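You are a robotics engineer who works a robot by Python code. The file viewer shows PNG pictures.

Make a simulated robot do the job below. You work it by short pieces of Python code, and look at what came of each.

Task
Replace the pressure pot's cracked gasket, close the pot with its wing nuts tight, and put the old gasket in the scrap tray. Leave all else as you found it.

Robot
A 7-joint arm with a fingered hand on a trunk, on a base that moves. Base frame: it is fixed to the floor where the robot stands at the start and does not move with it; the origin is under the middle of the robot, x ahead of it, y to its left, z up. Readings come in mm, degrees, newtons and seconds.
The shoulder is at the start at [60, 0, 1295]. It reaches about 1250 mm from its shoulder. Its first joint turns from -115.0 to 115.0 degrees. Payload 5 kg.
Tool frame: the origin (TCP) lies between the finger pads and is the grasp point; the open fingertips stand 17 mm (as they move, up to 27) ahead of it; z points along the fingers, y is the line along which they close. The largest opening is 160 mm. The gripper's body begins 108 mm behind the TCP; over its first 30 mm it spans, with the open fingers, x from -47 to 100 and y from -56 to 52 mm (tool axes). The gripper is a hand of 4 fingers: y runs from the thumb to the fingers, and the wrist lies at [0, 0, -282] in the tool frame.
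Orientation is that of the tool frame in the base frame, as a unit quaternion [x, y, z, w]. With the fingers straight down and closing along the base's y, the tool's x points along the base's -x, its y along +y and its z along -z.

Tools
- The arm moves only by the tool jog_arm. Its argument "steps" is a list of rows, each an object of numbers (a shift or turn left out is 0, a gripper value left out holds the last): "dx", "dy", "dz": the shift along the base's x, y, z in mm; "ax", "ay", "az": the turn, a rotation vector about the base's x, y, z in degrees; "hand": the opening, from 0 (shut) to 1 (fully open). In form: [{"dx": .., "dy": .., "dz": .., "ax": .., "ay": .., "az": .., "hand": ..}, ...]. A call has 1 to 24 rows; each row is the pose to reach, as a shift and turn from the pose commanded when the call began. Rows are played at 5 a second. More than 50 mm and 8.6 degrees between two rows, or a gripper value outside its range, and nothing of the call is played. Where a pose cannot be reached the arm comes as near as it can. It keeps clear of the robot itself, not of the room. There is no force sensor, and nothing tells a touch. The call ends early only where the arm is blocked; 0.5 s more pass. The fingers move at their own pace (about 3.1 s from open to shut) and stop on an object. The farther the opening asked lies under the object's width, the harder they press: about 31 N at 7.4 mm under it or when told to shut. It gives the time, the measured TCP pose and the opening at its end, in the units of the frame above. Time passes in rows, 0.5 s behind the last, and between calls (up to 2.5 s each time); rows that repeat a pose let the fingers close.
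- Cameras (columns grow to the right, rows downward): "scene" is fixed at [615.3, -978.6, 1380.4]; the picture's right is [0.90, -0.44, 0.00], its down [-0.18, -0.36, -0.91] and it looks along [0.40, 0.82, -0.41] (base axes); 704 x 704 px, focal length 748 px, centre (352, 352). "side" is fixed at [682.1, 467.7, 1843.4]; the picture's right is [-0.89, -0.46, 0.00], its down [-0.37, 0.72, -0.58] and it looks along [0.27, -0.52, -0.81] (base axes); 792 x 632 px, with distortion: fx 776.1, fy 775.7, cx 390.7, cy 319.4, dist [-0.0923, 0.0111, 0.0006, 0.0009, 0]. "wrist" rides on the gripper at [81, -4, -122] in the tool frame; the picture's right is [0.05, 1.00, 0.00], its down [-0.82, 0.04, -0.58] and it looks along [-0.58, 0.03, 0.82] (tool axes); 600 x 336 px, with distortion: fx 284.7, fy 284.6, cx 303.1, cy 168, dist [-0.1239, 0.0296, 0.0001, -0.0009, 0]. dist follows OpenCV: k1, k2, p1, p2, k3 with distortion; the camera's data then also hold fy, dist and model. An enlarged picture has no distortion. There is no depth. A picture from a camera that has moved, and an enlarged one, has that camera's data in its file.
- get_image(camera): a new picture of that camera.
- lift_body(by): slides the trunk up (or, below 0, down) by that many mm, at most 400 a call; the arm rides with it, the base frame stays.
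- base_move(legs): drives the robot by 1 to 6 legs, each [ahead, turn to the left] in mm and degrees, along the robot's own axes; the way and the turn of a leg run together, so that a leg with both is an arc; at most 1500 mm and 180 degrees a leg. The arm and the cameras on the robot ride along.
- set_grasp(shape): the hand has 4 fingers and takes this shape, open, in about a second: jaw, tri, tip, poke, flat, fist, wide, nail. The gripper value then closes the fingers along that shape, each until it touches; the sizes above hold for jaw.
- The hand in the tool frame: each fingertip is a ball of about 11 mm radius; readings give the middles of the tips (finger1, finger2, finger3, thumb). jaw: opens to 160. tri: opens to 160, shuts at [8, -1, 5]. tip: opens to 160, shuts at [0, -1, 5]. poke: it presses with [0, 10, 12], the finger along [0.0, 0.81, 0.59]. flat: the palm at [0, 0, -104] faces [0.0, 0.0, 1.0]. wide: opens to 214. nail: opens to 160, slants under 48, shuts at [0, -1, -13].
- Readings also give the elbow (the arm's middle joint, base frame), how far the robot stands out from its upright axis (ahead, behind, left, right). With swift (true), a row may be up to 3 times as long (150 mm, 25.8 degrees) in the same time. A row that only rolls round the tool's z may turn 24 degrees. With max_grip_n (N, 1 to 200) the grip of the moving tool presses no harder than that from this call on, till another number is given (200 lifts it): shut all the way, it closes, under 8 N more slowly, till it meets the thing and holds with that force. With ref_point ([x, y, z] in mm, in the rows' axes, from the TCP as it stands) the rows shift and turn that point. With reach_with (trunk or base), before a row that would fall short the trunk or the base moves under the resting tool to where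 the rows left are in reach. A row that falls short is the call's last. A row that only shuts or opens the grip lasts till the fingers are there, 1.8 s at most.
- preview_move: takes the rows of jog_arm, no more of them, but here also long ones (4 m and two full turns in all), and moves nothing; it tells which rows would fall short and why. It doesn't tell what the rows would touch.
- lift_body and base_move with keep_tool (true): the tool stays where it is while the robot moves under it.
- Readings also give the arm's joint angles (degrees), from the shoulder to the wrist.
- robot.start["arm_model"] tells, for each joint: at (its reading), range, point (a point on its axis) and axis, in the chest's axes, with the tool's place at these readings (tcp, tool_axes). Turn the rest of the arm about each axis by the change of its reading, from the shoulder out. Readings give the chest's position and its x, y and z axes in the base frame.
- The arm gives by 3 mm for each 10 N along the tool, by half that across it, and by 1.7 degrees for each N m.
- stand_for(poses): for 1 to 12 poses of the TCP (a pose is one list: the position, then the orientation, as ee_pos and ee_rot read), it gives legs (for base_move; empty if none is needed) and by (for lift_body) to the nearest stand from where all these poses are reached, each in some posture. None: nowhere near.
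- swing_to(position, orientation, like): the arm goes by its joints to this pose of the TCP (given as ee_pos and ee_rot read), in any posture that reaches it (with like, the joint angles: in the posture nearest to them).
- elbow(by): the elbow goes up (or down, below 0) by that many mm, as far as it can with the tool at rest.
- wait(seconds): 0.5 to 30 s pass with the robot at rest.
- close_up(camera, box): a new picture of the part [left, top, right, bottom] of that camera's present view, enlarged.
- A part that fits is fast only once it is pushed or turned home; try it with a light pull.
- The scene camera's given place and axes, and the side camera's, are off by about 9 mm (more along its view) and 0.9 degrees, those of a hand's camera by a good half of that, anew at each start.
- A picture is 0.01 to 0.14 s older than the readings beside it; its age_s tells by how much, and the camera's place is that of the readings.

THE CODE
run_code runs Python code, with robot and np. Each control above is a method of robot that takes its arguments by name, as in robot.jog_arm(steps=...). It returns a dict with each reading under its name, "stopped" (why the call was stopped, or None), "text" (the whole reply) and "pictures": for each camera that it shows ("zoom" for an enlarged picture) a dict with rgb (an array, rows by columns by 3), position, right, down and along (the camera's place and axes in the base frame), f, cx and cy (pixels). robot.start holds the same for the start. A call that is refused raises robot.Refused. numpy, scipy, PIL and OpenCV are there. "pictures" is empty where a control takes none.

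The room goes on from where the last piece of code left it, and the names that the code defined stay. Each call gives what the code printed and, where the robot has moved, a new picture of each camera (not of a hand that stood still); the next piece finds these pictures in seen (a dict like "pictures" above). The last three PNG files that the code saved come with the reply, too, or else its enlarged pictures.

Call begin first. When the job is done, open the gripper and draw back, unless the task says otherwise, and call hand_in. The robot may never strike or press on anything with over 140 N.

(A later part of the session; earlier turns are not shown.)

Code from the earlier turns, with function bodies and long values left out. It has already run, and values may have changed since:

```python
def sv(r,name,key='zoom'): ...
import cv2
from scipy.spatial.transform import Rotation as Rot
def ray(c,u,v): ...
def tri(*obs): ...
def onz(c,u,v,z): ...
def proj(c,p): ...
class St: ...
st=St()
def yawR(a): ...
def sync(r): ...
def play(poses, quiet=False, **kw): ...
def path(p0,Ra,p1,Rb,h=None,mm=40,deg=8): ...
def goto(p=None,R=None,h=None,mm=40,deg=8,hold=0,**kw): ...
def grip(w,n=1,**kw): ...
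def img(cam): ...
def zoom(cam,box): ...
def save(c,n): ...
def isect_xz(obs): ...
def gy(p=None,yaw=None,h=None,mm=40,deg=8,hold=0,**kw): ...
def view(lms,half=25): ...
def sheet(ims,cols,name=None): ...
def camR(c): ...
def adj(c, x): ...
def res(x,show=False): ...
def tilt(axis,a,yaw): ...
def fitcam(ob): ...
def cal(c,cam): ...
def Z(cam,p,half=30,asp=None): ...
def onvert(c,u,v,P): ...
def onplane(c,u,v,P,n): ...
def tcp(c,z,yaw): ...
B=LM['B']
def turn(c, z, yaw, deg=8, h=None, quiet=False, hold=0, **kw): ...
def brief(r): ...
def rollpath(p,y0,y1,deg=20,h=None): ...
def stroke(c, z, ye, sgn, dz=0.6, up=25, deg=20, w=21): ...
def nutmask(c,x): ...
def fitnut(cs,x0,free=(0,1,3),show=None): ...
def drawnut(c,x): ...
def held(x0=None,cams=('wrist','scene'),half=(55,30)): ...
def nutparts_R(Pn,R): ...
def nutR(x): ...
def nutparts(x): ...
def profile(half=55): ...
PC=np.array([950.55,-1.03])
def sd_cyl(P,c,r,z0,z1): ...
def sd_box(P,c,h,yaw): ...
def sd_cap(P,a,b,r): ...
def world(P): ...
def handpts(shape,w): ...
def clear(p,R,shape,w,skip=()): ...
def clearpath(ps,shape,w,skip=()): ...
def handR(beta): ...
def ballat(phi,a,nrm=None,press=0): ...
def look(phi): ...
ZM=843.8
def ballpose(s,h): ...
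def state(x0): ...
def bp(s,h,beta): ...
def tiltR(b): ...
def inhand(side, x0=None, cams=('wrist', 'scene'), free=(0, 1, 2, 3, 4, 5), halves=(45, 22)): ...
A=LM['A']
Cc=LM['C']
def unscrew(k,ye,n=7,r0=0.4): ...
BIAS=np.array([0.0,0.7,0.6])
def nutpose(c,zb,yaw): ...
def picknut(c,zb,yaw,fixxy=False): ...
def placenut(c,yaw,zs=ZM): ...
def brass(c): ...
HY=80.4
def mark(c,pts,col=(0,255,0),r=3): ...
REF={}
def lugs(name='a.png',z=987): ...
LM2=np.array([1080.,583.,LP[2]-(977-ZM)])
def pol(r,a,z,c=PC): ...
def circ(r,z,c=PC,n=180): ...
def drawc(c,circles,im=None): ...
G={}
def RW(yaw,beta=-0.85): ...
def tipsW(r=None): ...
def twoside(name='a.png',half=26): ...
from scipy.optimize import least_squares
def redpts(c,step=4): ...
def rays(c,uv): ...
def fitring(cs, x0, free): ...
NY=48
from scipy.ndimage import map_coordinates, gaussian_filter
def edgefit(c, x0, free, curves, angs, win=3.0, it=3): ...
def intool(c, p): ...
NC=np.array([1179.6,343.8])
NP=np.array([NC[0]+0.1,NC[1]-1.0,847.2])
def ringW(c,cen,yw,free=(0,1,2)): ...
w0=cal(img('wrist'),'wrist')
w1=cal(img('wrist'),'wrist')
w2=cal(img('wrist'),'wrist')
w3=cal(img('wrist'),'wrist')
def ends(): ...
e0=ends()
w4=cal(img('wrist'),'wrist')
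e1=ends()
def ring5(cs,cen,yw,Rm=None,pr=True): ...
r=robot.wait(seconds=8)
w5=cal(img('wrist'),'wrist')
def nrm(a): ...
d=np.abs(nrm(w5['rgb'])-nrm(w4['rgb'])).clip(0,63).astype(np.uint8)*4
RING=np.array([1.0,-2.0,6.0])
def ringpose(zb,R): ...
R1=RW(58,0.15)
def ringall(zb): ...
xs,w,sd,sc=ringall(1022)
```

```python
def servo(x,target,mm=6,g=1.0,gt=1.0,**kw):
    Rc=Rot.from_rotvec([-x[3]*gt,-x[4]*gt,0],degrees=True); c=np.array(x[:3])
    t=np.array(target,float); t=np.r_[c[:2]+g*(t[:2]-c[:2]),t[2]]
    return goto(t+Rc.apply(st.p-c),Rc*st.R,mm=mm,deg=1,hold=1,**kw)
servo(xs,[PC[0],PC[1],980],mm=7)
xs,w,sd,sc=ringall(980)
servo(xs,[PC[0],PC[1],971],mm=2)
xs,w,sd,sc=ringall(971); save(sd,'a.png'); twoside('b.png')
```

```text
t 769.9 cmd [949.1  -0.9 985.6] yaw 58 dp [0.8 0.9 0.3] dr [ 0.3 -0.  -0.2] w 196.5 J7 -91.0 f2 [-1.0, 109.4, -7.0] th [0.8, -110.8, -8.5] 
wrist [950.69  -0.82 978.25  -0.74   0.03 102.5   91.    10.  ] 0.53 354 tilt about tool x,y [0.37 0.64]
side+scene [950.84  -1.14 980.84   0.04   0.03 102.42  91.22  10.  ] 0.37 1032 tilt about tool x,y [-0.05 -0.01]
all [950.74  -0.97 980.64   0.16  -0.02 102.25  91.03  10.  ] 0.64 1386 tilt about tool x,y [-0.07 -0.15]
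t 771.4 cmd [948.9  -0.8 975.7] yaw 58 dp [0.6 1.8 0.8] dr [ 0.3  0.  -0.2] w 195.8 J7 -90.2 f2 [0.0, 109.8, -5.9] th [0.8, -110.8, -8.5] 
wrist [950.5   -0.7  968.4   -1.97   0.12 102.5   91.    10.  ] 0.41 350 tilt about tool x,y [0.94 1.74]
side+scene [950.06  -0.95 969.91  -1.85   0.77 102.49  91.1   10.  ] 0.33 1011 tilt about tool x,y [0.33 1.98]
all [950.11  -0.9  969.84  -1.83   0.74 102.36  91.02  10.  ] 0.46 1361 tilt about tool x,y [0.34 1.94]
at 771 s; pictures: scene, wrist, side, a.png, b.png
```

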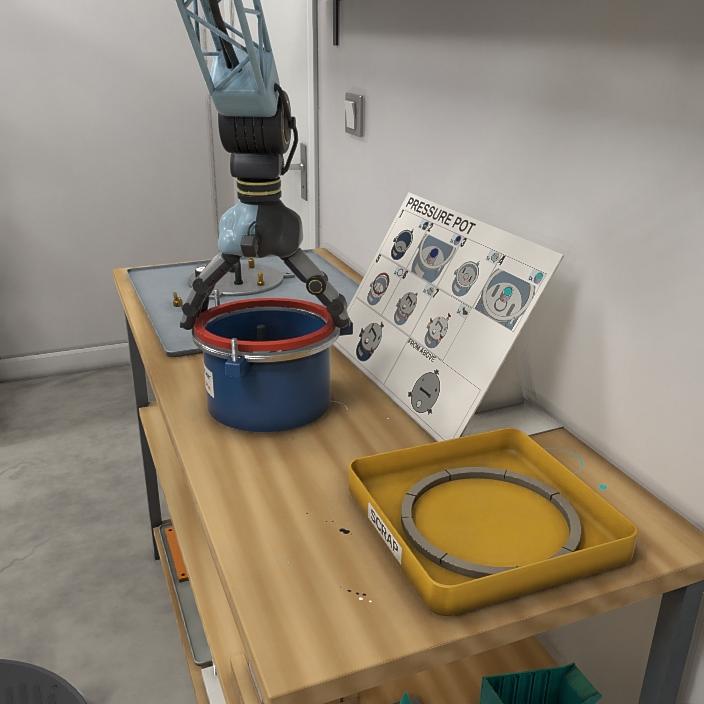

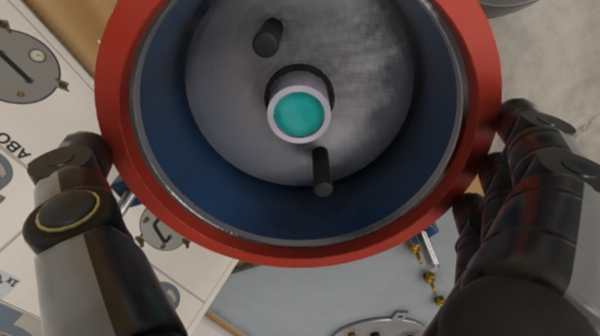

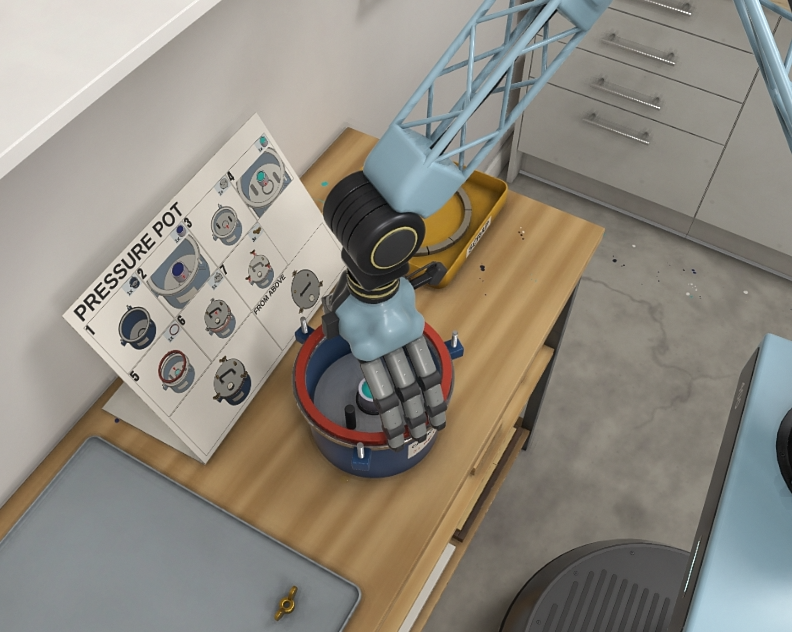

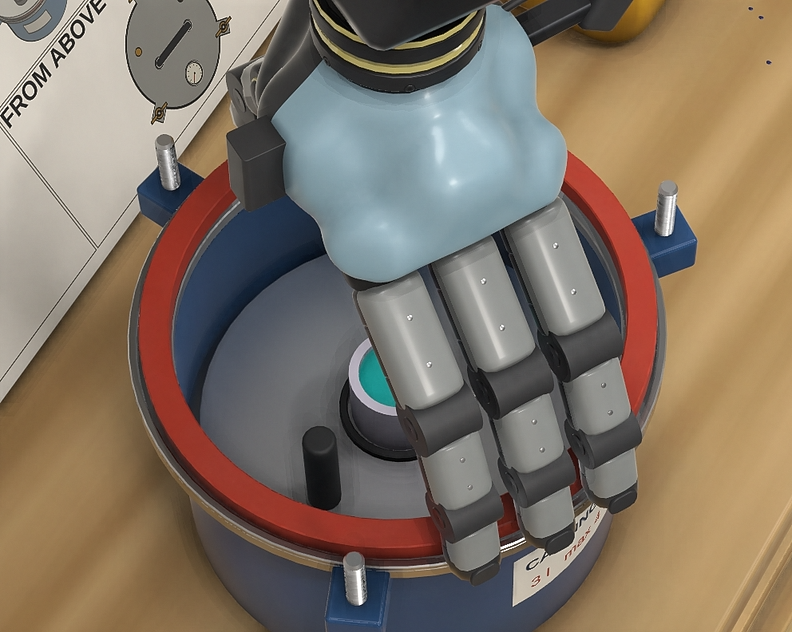

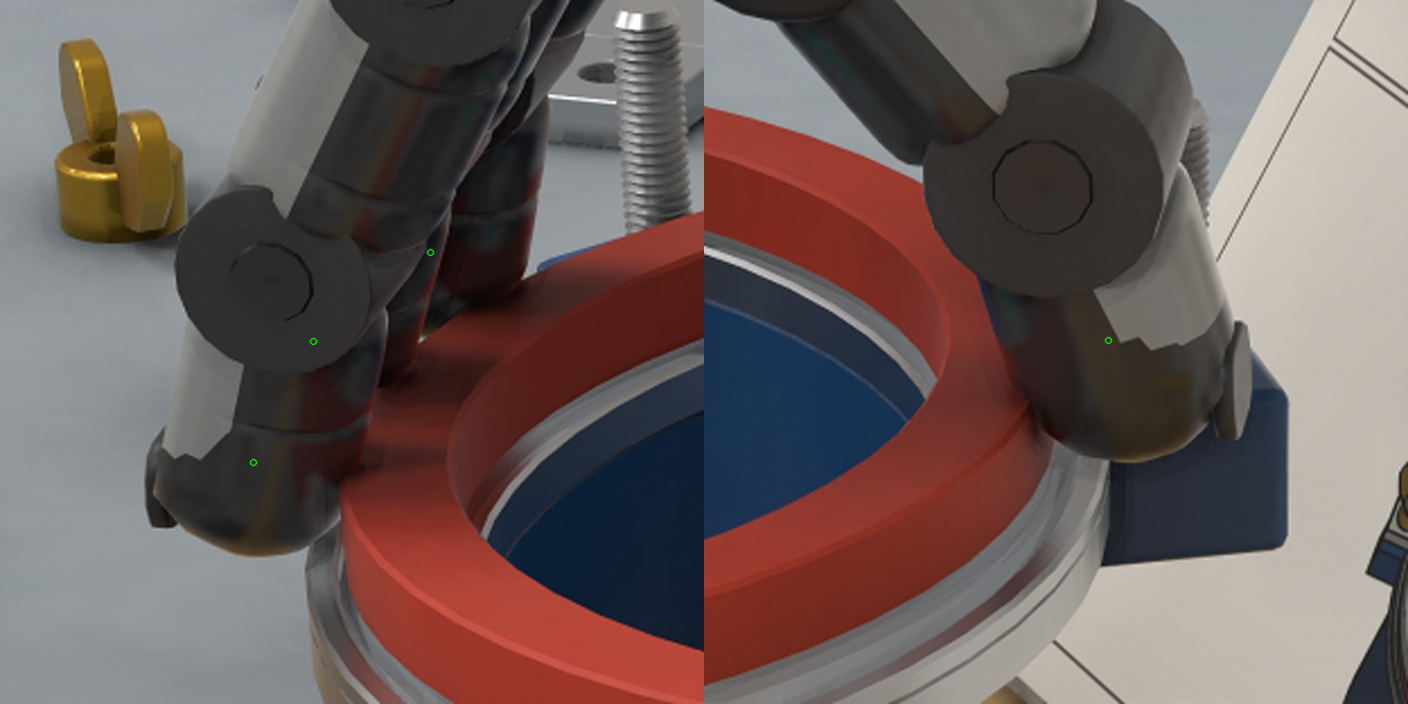

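```python
goto(st.p+[0.4,-0.1,-3.6],mm=1.2,hold=1)
xs,w,sd,sc=ringall(966)
if np.hypot(xs[0]-PC[0],xs[1]-PC[1])<1.5 and xs[2]<967.6:
    play([(st.p,st.R,1.0)]*3)
    goto(st.p+[0,0,30],mm=6,quiet=True)
    goto(st.p+[0,0,70],mm=25)
    xs,w,sd,sc=ringall(966)
save(sd,'a.png'); save(sc,'b.png')
```

```text
t 772.5 cmd [949.3  -0.9 972.1] yaw 58 dp [0.7 1.1 0.5] dr [ 0.4  0.1 -0.1] w 195.2 J7 -90.1 f2 [0.0, 109.8, -5.9] th [0.8, -110.8, -8.5] 
wrist [950.01  -1.16 966.05  -1.    -0.14 102.5   91.    10.  ] 0.37 357 tilt about tool x,y [0.65 0.77]
side+scene [950.21  -1.2  967.51  -0.75   0.07 102.5   91.03  10.  ] 0.35 1015 tilt about tool x,y [0.34 0.67]
all [950.14  -1.1  967.43  -0.71   0.05 102.33  90.87  10.  ] 0.48 1372 tilt about tool x,y [0.34 0.63]
t 774.1 cmd [949.3  -0.9 972.1] yaw 58 dp [1.2 1.  0.1] dr [0.4 0.1 0. ] w 213.3 J7 -89.9 f2 [0.0, 118.3, -10.6] th [0.0, -118.8, -15.9] 
t 776.6 cmd [ 949.3   -0.9 1072.1] yaw 58 dp [ 1.  -0.5  0.7] dr [ 0.3  0.1 -0.1] w 213.4 J7 -98.3 f2 [-0.3, 119.2, -11.8] th [0.0, -118.8, -15.9] 
wrist [952.15  -0.99 963.94  -0.17   1.04 102.5   91.    10.  ] 0.59 227 tilt about tool x,y [-0.79  0.69]
side+scene [950.09  -1.47 966.47  -0.15   0.37 102.65  91.43  10.  ] 0.29 1053 tilt about tool x,y [-0.23  0.32]
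all [950.18  -1.37 966.41  -0.13   0.34 102.52  91.36  10.  ] 0.36 1280 tilt about tool x,y [-0.22  0.29]
at 777 s; pictures: scene, wrist, side, a.png, b.png
```

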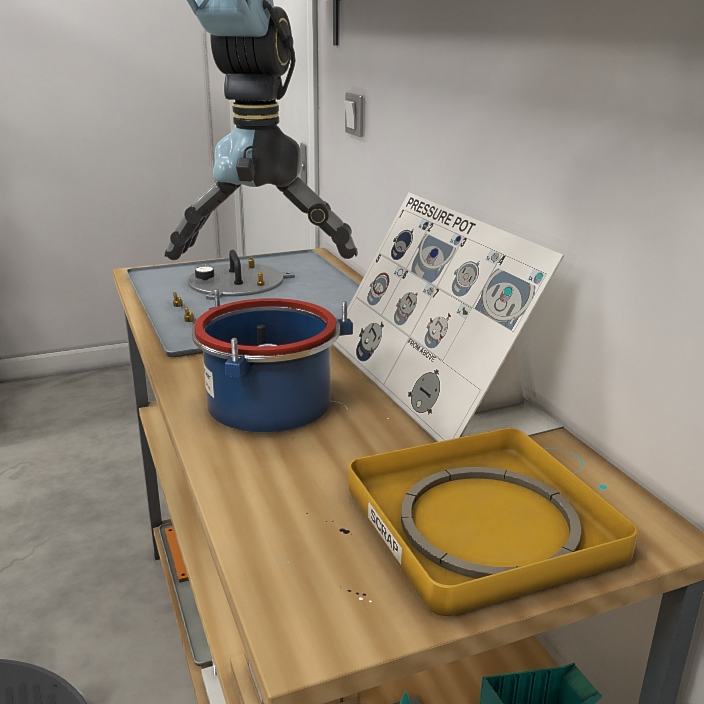

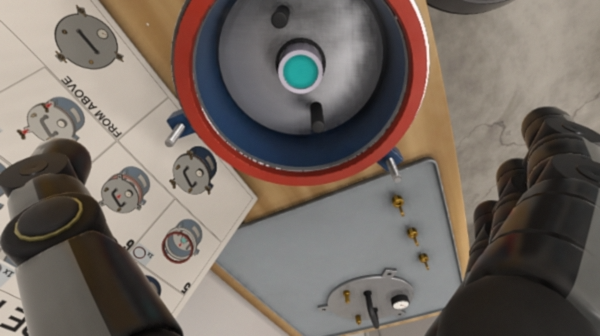

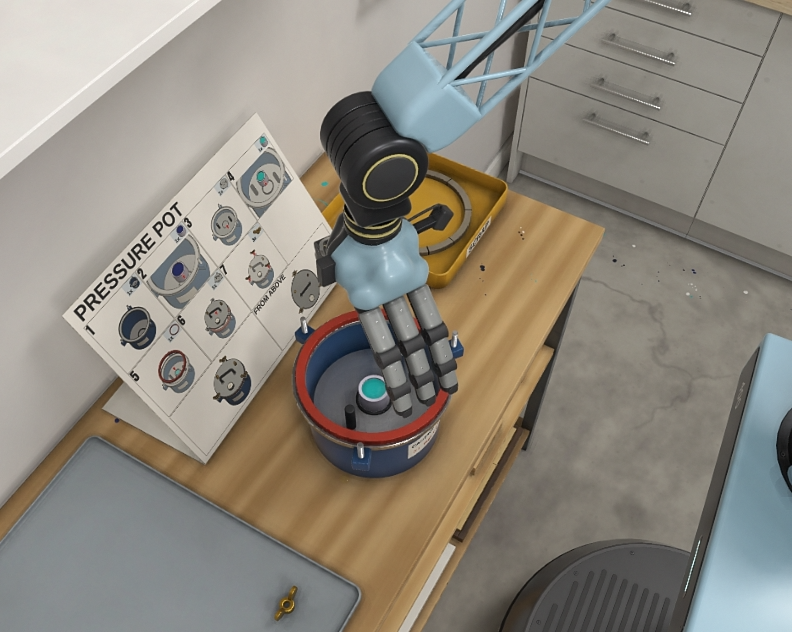

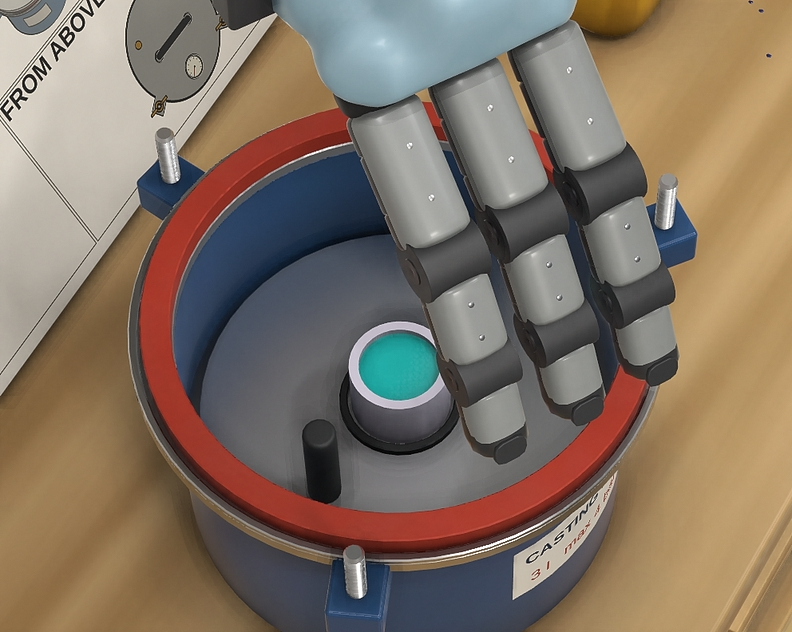

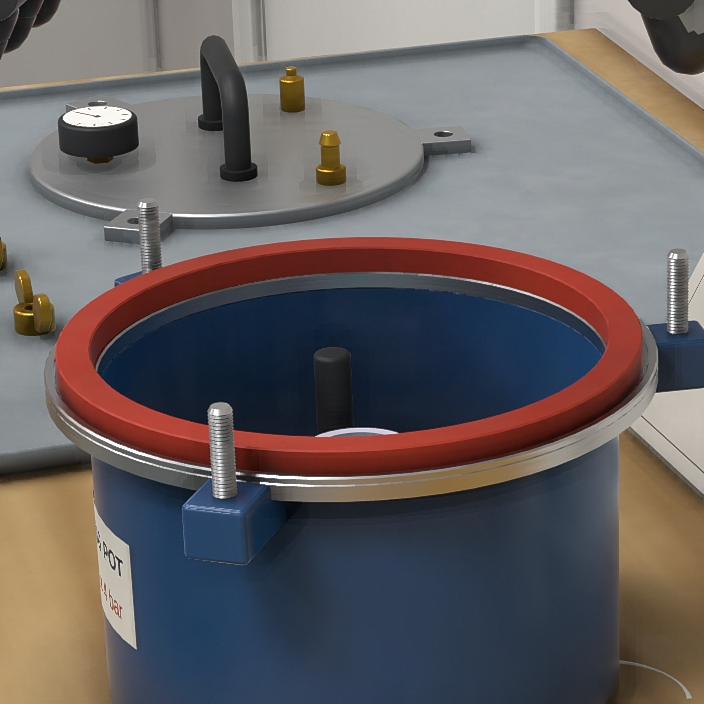

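```python
N={}
N['sl']=Z('scene',pol(97,165,972),20); N['sr']=Z('scene',pol(97,-25,972),20); N['sn']=Z('scene',pol(97,-100,972),20); N['sf']=Z('scene',pol(92,60,972),20)
cs=[circ(102.6,975.6,n=360),circ(90.8,975.6,n=360)]
sheet([cv2.resize(drawc(D[k],cs),(450,450),interpolation=cv2.INTER_AREA) for D in (G,N) for k in ('sl','sr','sn','sf')],4,'a.png')
sheet([cv2.resize(drawc(N[k],cs),(700,700)) for k in ('sl','sr','sn','sf')],2,'b.png')
```

```text
at 777 s; pictures: a.png, b.png
```

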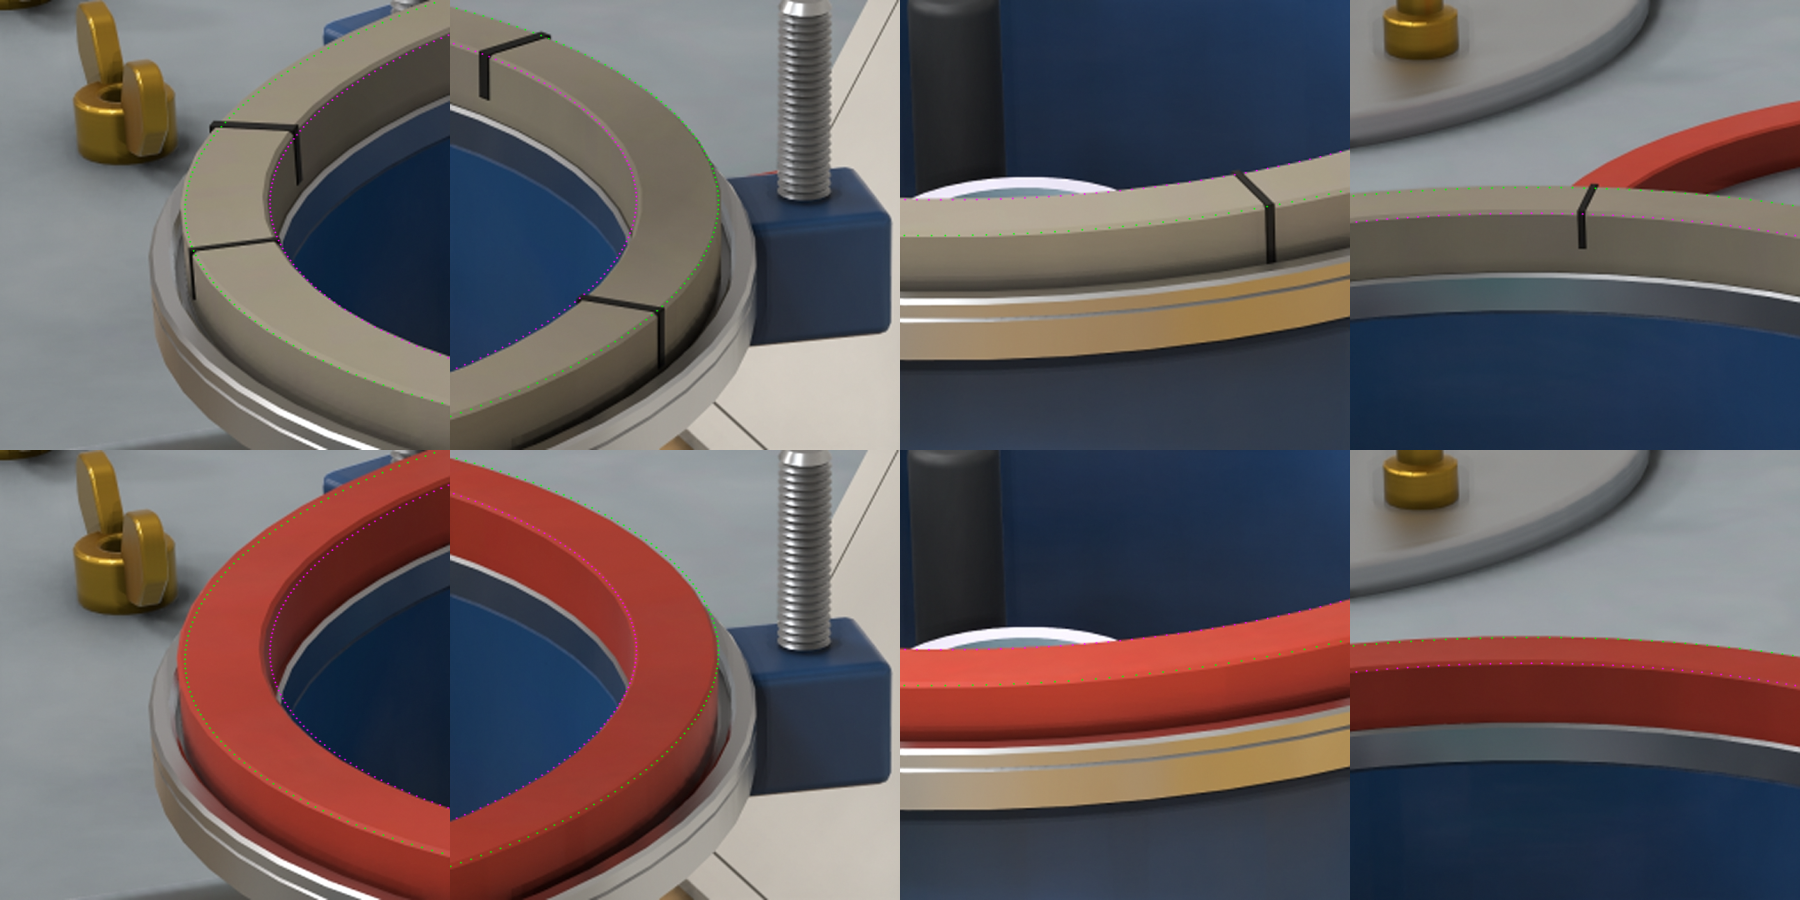

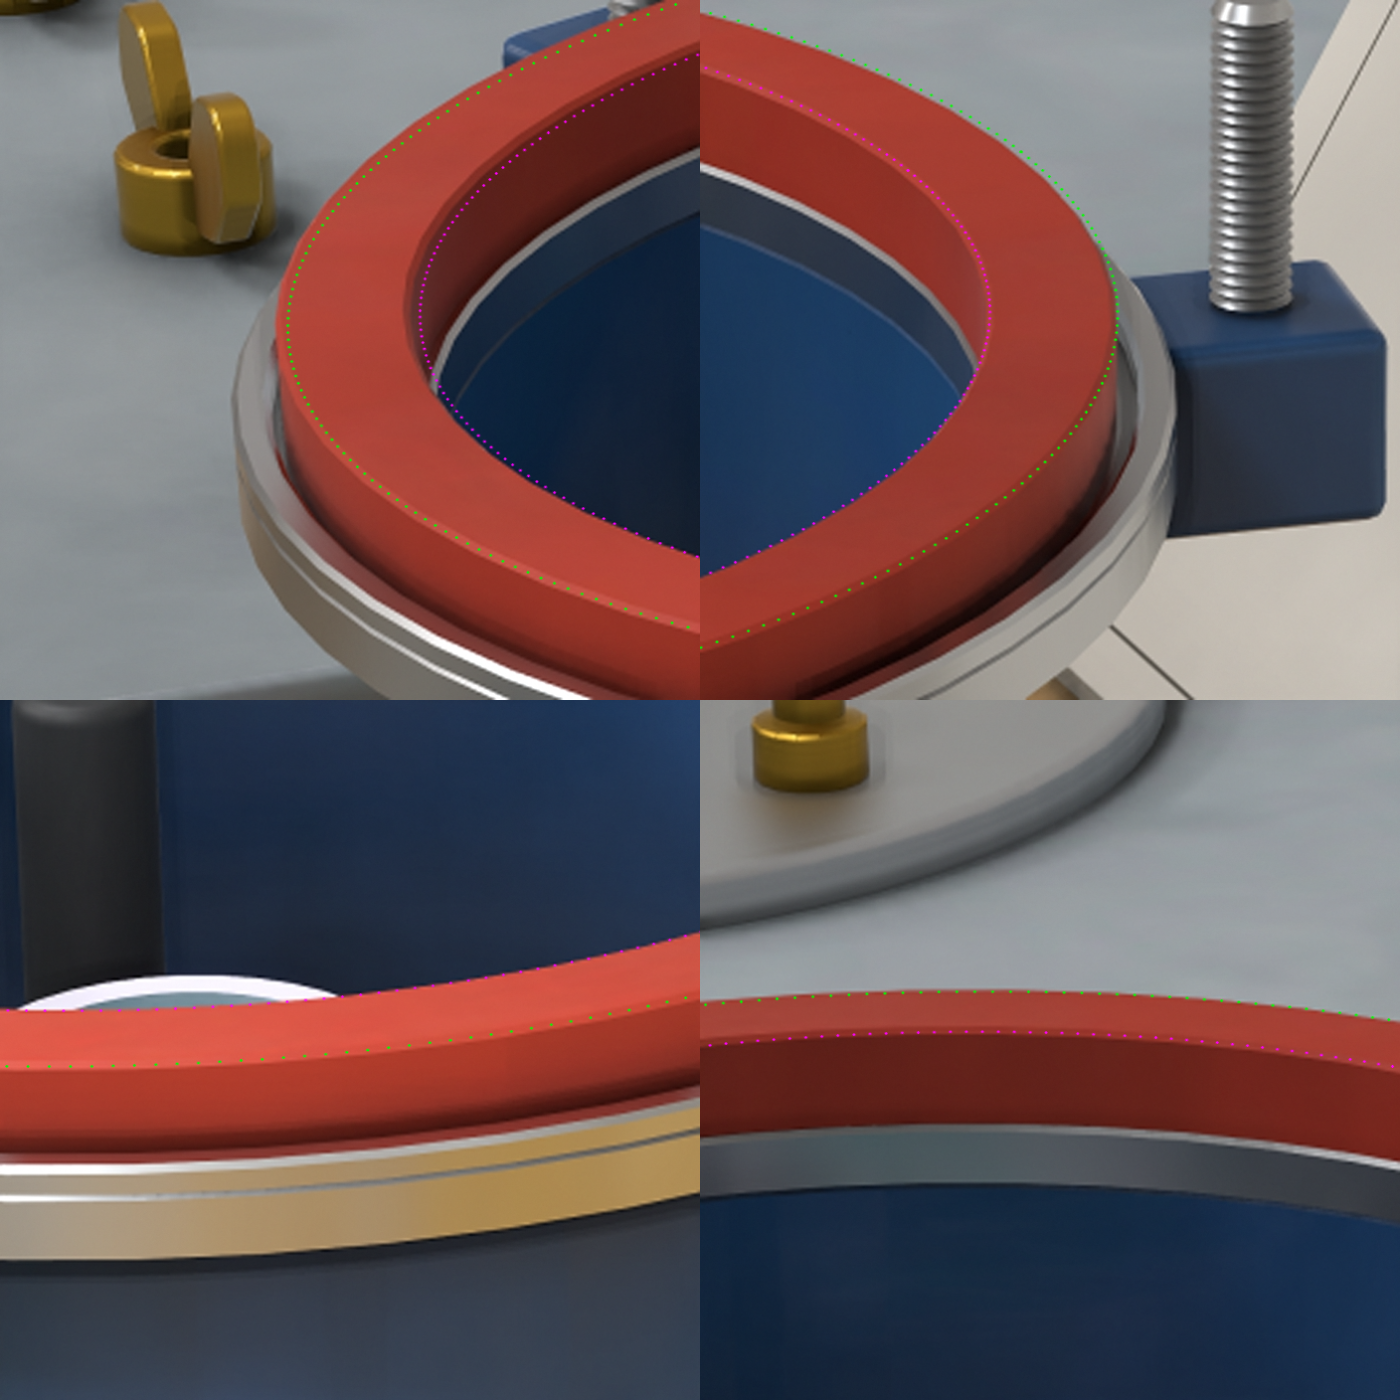

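```python
LUGA=[np.degrees(np.arctan2(q[1]-PC[1],q[0]-PC[0])) for q in (A,B,Cc)]; print(LUGA,[np.hypot(q[0]-PC[0],q[1]-PC[1]) for q in (A,B,Cc)])
LA0=-9.85
def lugmodel(k,rh=6.0,ro=132.,hw=13.,rc=119.0):
    a=np.radians(LA0+[120,240,0][k]); u=np.array([np.cos(a),np.sin(a),0]); v=np.array([-np.sin(a),np.cos(a),0])
    P_=[];T=[]
    for t in np.linspace(-hw+2,hw-2,12): P_.append(ro*u+t*v); T.append(v)
    for sg in (-1,1):
        for t in np.linspace(107,ro-2,12): P_.append(t*u+sg*hw*v); T.append(u)
    for t in np.radians(np.arange(0,360,12)): P_.append(rc*u+rh*(np.cos(t)*u+np.sin(t)*v)); T.append(-np.sin(t)*u+np.cos(t)*v)
    return np.array(P_),np.array(T)
LPAR=[6.0,132.,13.,119.]
def lidpts(x,P_): return Rot.from_rotvec(x[3:6],degrees=True).apply(P_)+x[:3]
def fitlid(cs,x0,wins=(40,20,10,6),fitpar=False,name=None,ks=(0,1,2,0,1,2)):
    x=np.r_[np.array(x0,float),LPAR]; ims=[np.stack([gaussian_filter(c['rgb'][...,k].astype(float),1.5) for k in range(3)],-1) for c in cs]
    free=list(range(10 if fitpar else 6))
    for win in wins:
        obs=[]
        for c,im,k in zip(cs,ims,ks):
            H,W=im.shape[:2]; P_,T=lugmodel(k,*x[6:]); u=proj(c,lidpts(x,P_)); t=proj(c,lidpts(x,P_+0.1*T))-u; t/=np.linalg.norm(t,axis=1,keepdims=True); nn=np.stack([-t[:,1],t[:,0]],1)
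            s=np.arange(-win-2,win+2.1,1.0); q=u[:,None,:]+s[None,:,None]*nn[:,None,:]
            v=np.stack([map_coordinates(im[...,j],[q[...,1],q[...,0]],order=1,mode='nearest') for j in range(3)],-1)
            g=np.linalg.norm(v[:,4:]-v[:,:-4],axis=2); sm=s[2:-2]; j=(np.sqrt(g)*np.exp(-0.5*(sm/win)**2)).argmax(1)
            ok=(j>0)&(j<len(sm)-1)&(g[np.arange(len(j)),j]>5)&(u[:,0]>0)&(u[:,0]<W)&(u[:,1]>0)&(u[:,1]<H)
            obs.append((c,k,ok,u+sm[j][:,None]*nn,nn))
        def res(v):
            y=x.copy(); y[free]=v
            return np.concatenate([(((proj(c,lidpts(y,lugmodel(k,*y[6:])[0]))-m)*nn).sum(1))[ok] for c,k,ok,m,nn in obs])
        x[free]=least_squares(res,x[free],loss='cauchy',f_scale=max(1.5,win/5)).x; e=res(x[free])
    hs=lidpts(x,np.array([pol(x[9],LA0+a,0,(0,0)) for a in (120,240,0)]))
    print('lid',x[:6].round(2),x[6:].round(2) if fitpar else '','med px',np.median(np.abs(e)).round(1),len(e),'| holes-studs',[(np.r_[h[:2]-q[:2],h[2]]).round(1).tolist() for h,q in zip(hs,(A,B,Cc))])
    if name:
        out=[]
        for c,k in zip(cs,ks):
            im=c['rgb'].copy()
            for u,v in proj(c,lidpts(x,lugmodel(k,*x[6:])[0])): cv2.circle(im,(int(round(u)),int(round(v))),2,(0,255,0),-1)
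            H,W=im.shape[:2]; im=im[:,(W-H)//2:(W+H)//2]; out.append(cv2.resize(im,(450,450),interpolation=cv2.INTER_AREA))
        sheet(out,3,name)
    return x[:6] if not fitpar else x
xx=fitlid(REF['l26'],[PC[0]+1,PC[1],1009,0,-2,0],fitpar=True,name='a.png')
xx=fitlid(REF['l16'],[PC[0]+1,PC[1],999,0,-2,0],fitpar=True)
xx=fitlid([REF[k] for k in ('sA','sB','sC','dA','dB','dC')],[PC[0],PC[1],983,0,0,0],fitpar=True,name='b.png')
```

```text
[np.float64(110.2095594364445), np.float64(-129.91728546537772), np.float64(-9.855323963505988)] [np.float64(118.66275230096839), np.float64(118.67534377403754), np.float64(118.90107495524514)]
lid [ 952.99   -2.12 1010.09   -0.23   -2.48   -0.19] [  5.22 131.57  12.81 118.91] med px 1.3 302 | holes-studs [[2.9, -0.7, 1007.9], [2.2, -1.1, 1007.2], [2.3, -1.5, 1015.2]]
lid [ 952.06   -1.33 1000.78   -0.34   -1.37   -0.05] [  5.21 131.83  12.93 118.98] med px 1.0 396 | holes-studs [[1.6, 0.1, 999.1], [1.4, -0.6, 999.5], [1.5, -0.4, 1003.7]]
lid [951.17  -1.05 983.69  -0.08   0.23  -0.05] [  4.78 131.65  13.02 119.25] med px 1.0 378 | holes-studs [[0.6, 0.6, 983.7], [0.3, -0.5, 984.1], [0.9, -0.2, 983.2]]
at 777 s; pictures: a.png, b.png
```

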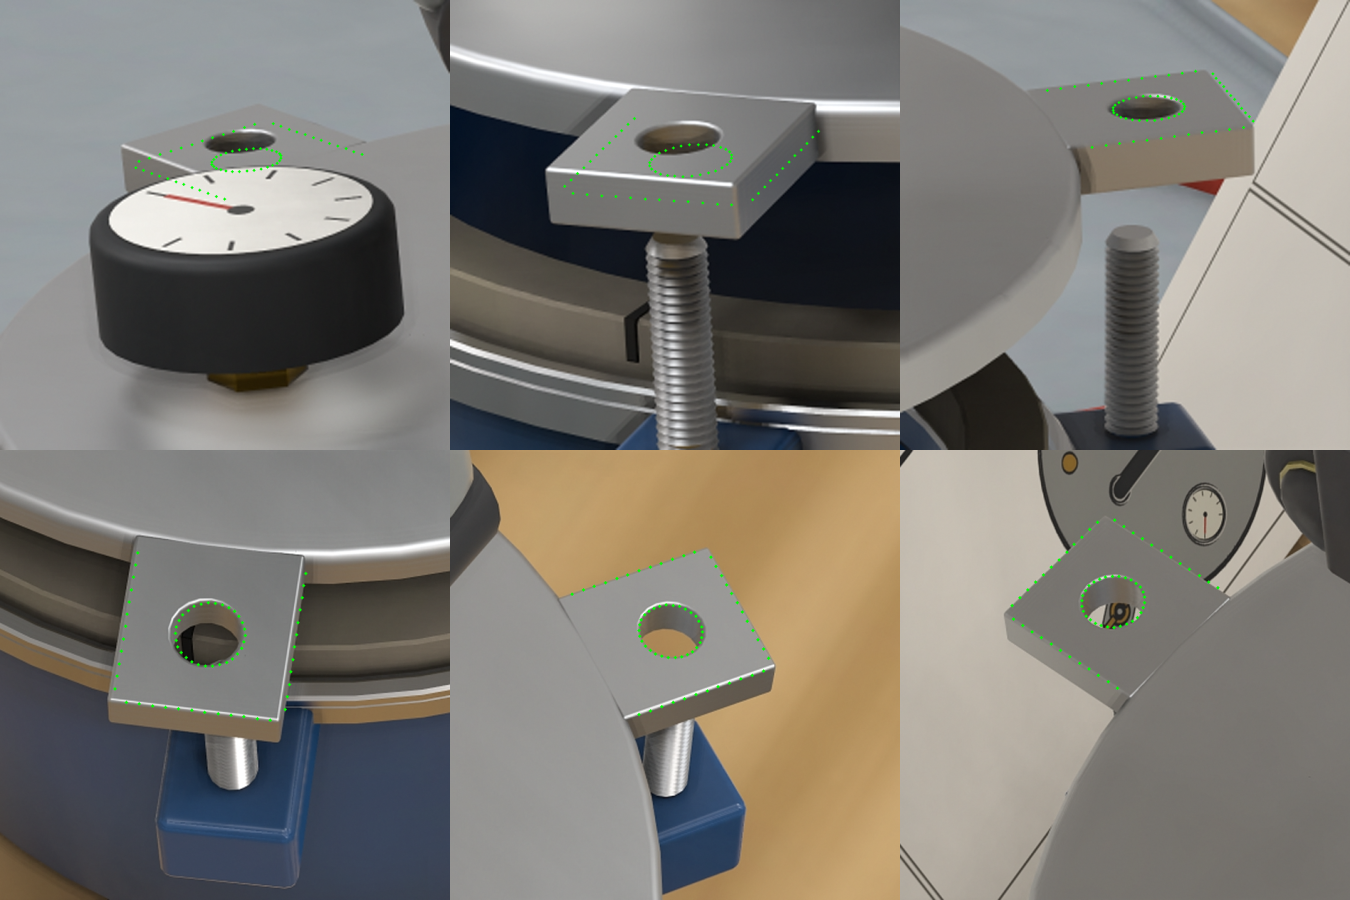

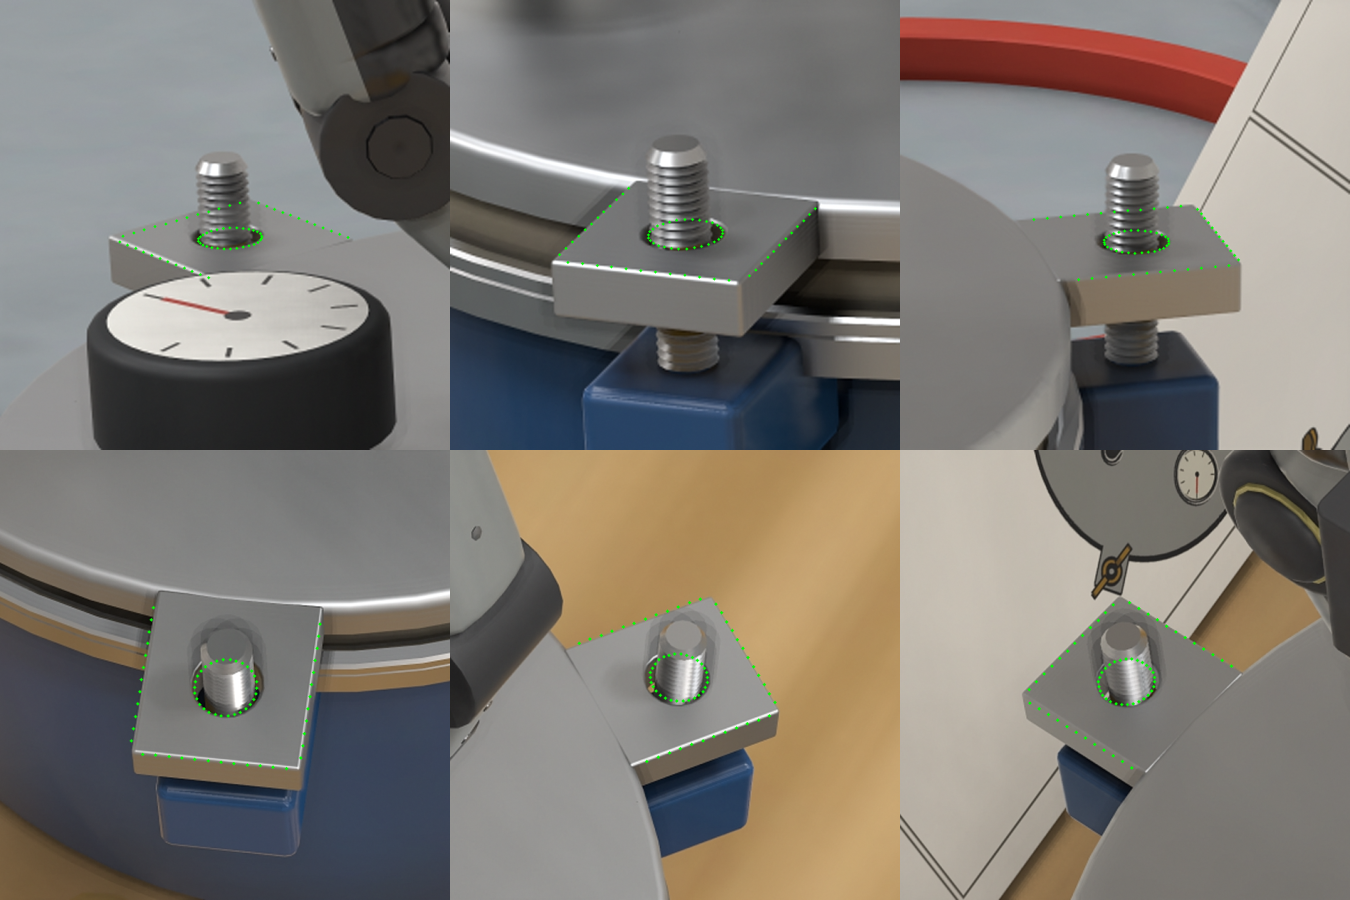

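```python
LPAR=[5.25,131.8,12.9,118.9]
def coarse(c,k,x,rng=90):
    g=c['rgb'].astype(float).mean(2); g=gaussian_filter(g,2.0); gy_,gx_=np.gradient(g); H,W=g.shape
    P_,T=lugmodel(k,*LPAR); u=proj(c,lidpts(x,P_)); t=proj(c,lidpts(x,P_+0.1*T))-u; t/=np.linalg.norm(t,axis=1,keepdims=True); nn=np.stack([-t[:,1],t[:,0]],1)
    sh=np.arange(-rng,rng+1,2); X=np.clip(np.round(u[:,0])[:,None,None]+sh[None,None,:],0,W-1).astype(int); Y=np.clip(np.round(u[:,1])[:,None,None]+sh[None,:,None],0,H-1).astype(int)
    gn=np.abs(gx_[Y,X]*nn[:,0,None,None]+gy_[Y,X]*nn[:,1,None,None]); gt=np.abs(gx_[Y,X]*t[:,0,None,None]+gy_[Y,X]*t[:,1,None,None])
    S=np.clip(gn-1.5*gt,0,2.0).mean(0); S=gaussian_filter(S,0.8); j=np.unravel_index(S.argmax(),S.shape)
    return np.array([sh[j[1]],sh[j[0]]]),S.max(),u
def fitlid2(cs,x0,name=None,rng=90,ks=(0,1,2,0,1,2)):
    x=np.array(x0,float)
    for it in range(2):
        co=[coarse(c,k,x,rng if it==0 else 30) for c,k in zip(cs,ks)]
        def res(v): return np.concatenate([(proj(c,lidpts(v,lugmodel(k,*LPAR)[0]))-(u+d)).mean(0) for c,k,(d,s,u) in zip(cs,ks,co)])
        x=least_squares(res,x,loss='cauchy',f_scale=4).x
    print('coarse res',res(x).round(0).tolist(),[round(s,2) for d,s,u in co])
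    return fitlid(cs,x,wins=(8,5),name=name,ks=ks)
xx=fitlid2(REF['l26'],[PC[0]+1,PC[1],1009,0,-2,0],name='a.png')
xx=fitlid2(REF['l16'],[PC[0]+1,PC[1],999,0,-2,0])
xx=fitlid2([REF[k] for k in ('sA','sB','sC','dA','dB','dC')],[PC[0],PC[1],983,0,0,0],name='b.png')
```

```text
coarse res [4.0, -0.0, 0.0, 0.0, -1.0, -1.0, -0.0, -0.0, 1.0, -1.0, 1.0, 5.0] [np.float64(1.6), np.float64(1.83), np.float64(1.62), np.float64(1.96), np.float64(1.67), np.float64(1.31)]
lid [ 952.51   -1.17 1011.76   -0.12   -1.7    -0.45]  med px 0.9 395 | holes-studs [[2.9, 0.4, 1010.3], [1.2, 0.2, 1009.7], [1.7, -1.0, 1015.3]]
coarse res [3.0, -0.0, 1.0, 0.0, -1.0, -1.0, -0.0, 1.0, 5.0, -0.0, 1.0, 2.0] [np.float64(1.67), np.float64(1.81), np.float64(1.6), np.float64(1.94), np.float64(1.74), np.float64(1.31)]
lid [ 952.05   -1.29 1000.76   -0.35   -1.37   -0.05]  med px 0.9 396 | holes-studs [[1.7, 0.0, 999.1], [1.4, -0.5, 999.5], [1.4, -0.3, 1003.7]]
coarse res [3.0, -0.0, 2.0, -0.0, -2.0, -1.0, -1.0, 0.0, 4.0, 0.0, 2.0, 2.0] [np.float64(1.55), np.float64(1.65), np.float64(1.42), np.float64(1.6), np.float64(1.35), np.float64(1.08)]
lid [950.9   -1.11 983.78   0.06   0.16  -0.05]  med px 1.1 385 | holes-studs [[0.5, 0.2, 984.0], [0.2, -0.3, 983.9], [0.3, -0.2, 983.4]]
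at 777 s; pictures: a.png, b.png
```

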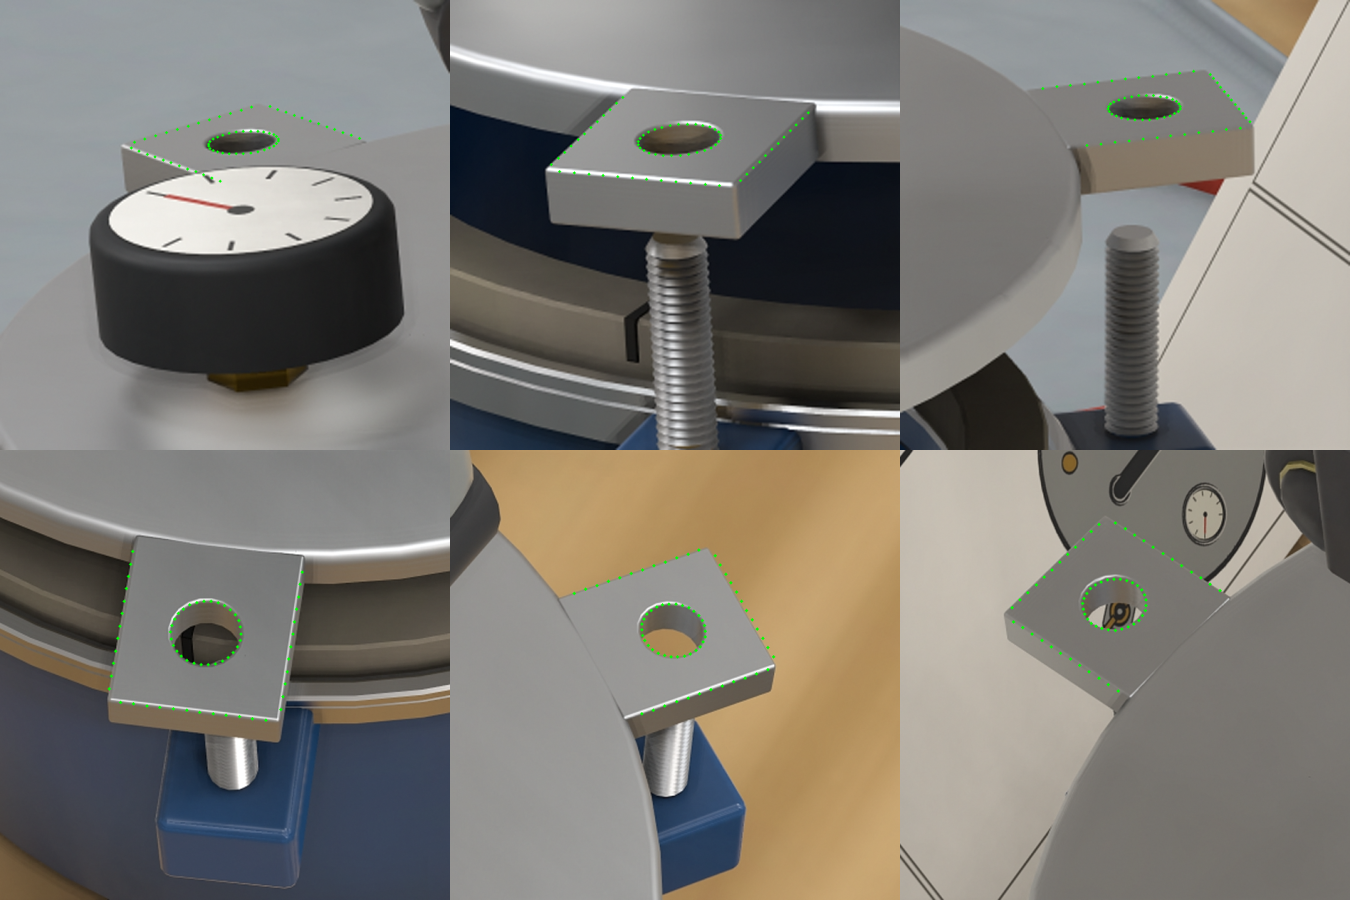

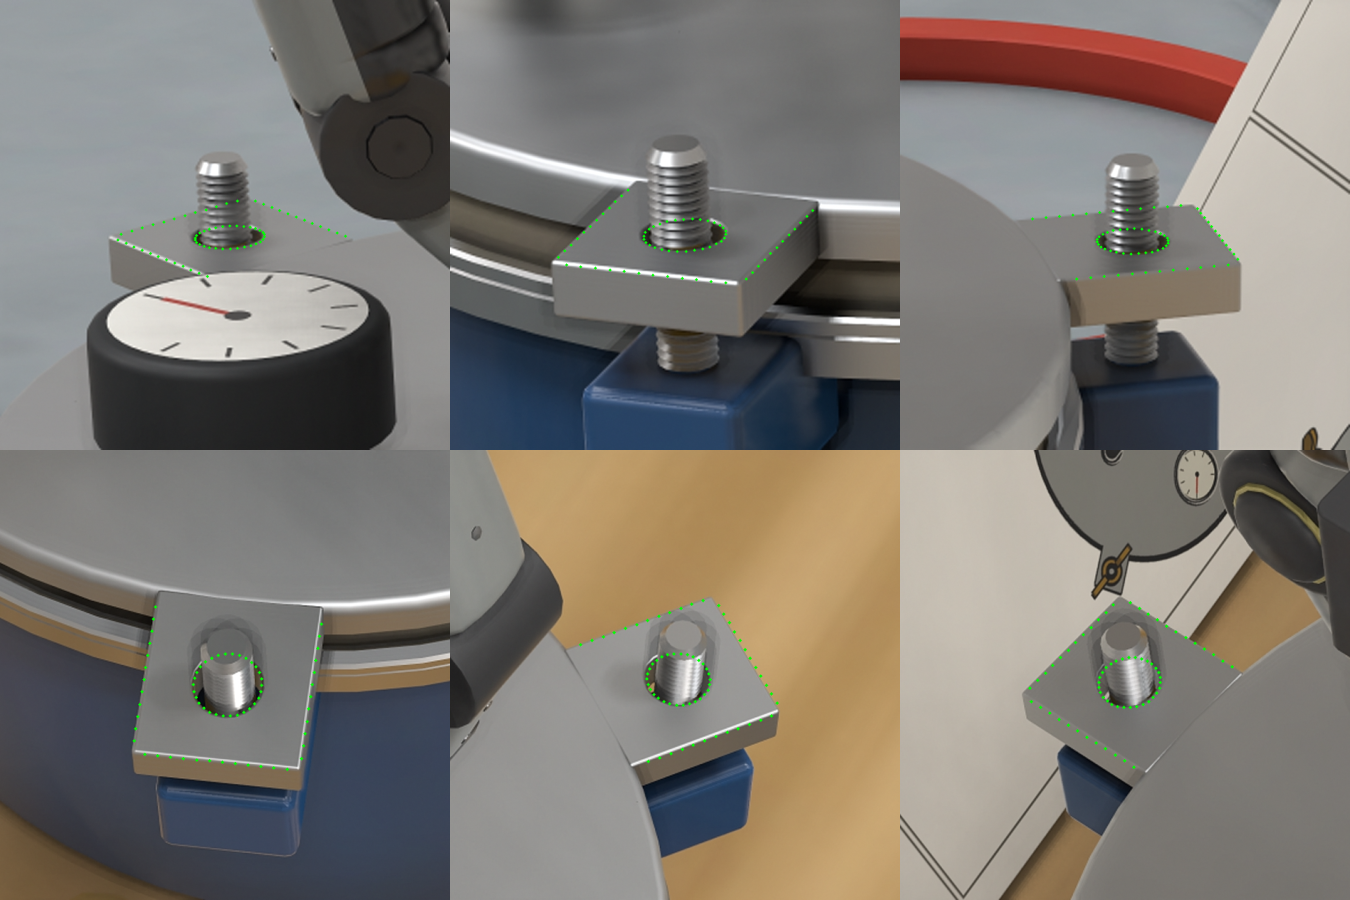

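```python
gy_=None
goto([950,20,1082],yawR(58),mm=20,quiet=True); st.yaw=58
r=robot.set_grasp(shape='jaw')
grip(40,n=2,max_grip_n=200,quiet=True)
gy([985,300,1070],HY,mm=40,quiet=True)
gy(LM2+[0,0,60],mm=35,quiet=True)
gy(LM2+[0,0,25],mm=15,quiet=True)
gy(LM2+[0,0,0],mm=6,hold=1)
w=cal(img('wrist'),'wrist')
a=nrm(w['rgb']).mean(2); b=nrm(REF['w_open']['rgb']).mean(2)
save(cv2.resize(np.stack([a,b,b],-1).clip(0,255).astype(np.uint8),None,fx=2,fy=2),'a.png')
```

```text
t 789.0 cmd [1080.   583.   898.2] yaw 80.4 dp [ 0.5  1.2 -0.4] dr [ 0.3  0.1 -0.4] w 40.2 J7 -102.8 f2 [-0.5, 29.4, 5.8] th [-0.1, -31.9, 4.4]
at 789 s; pictures: scene, wrist, side, a.png
```

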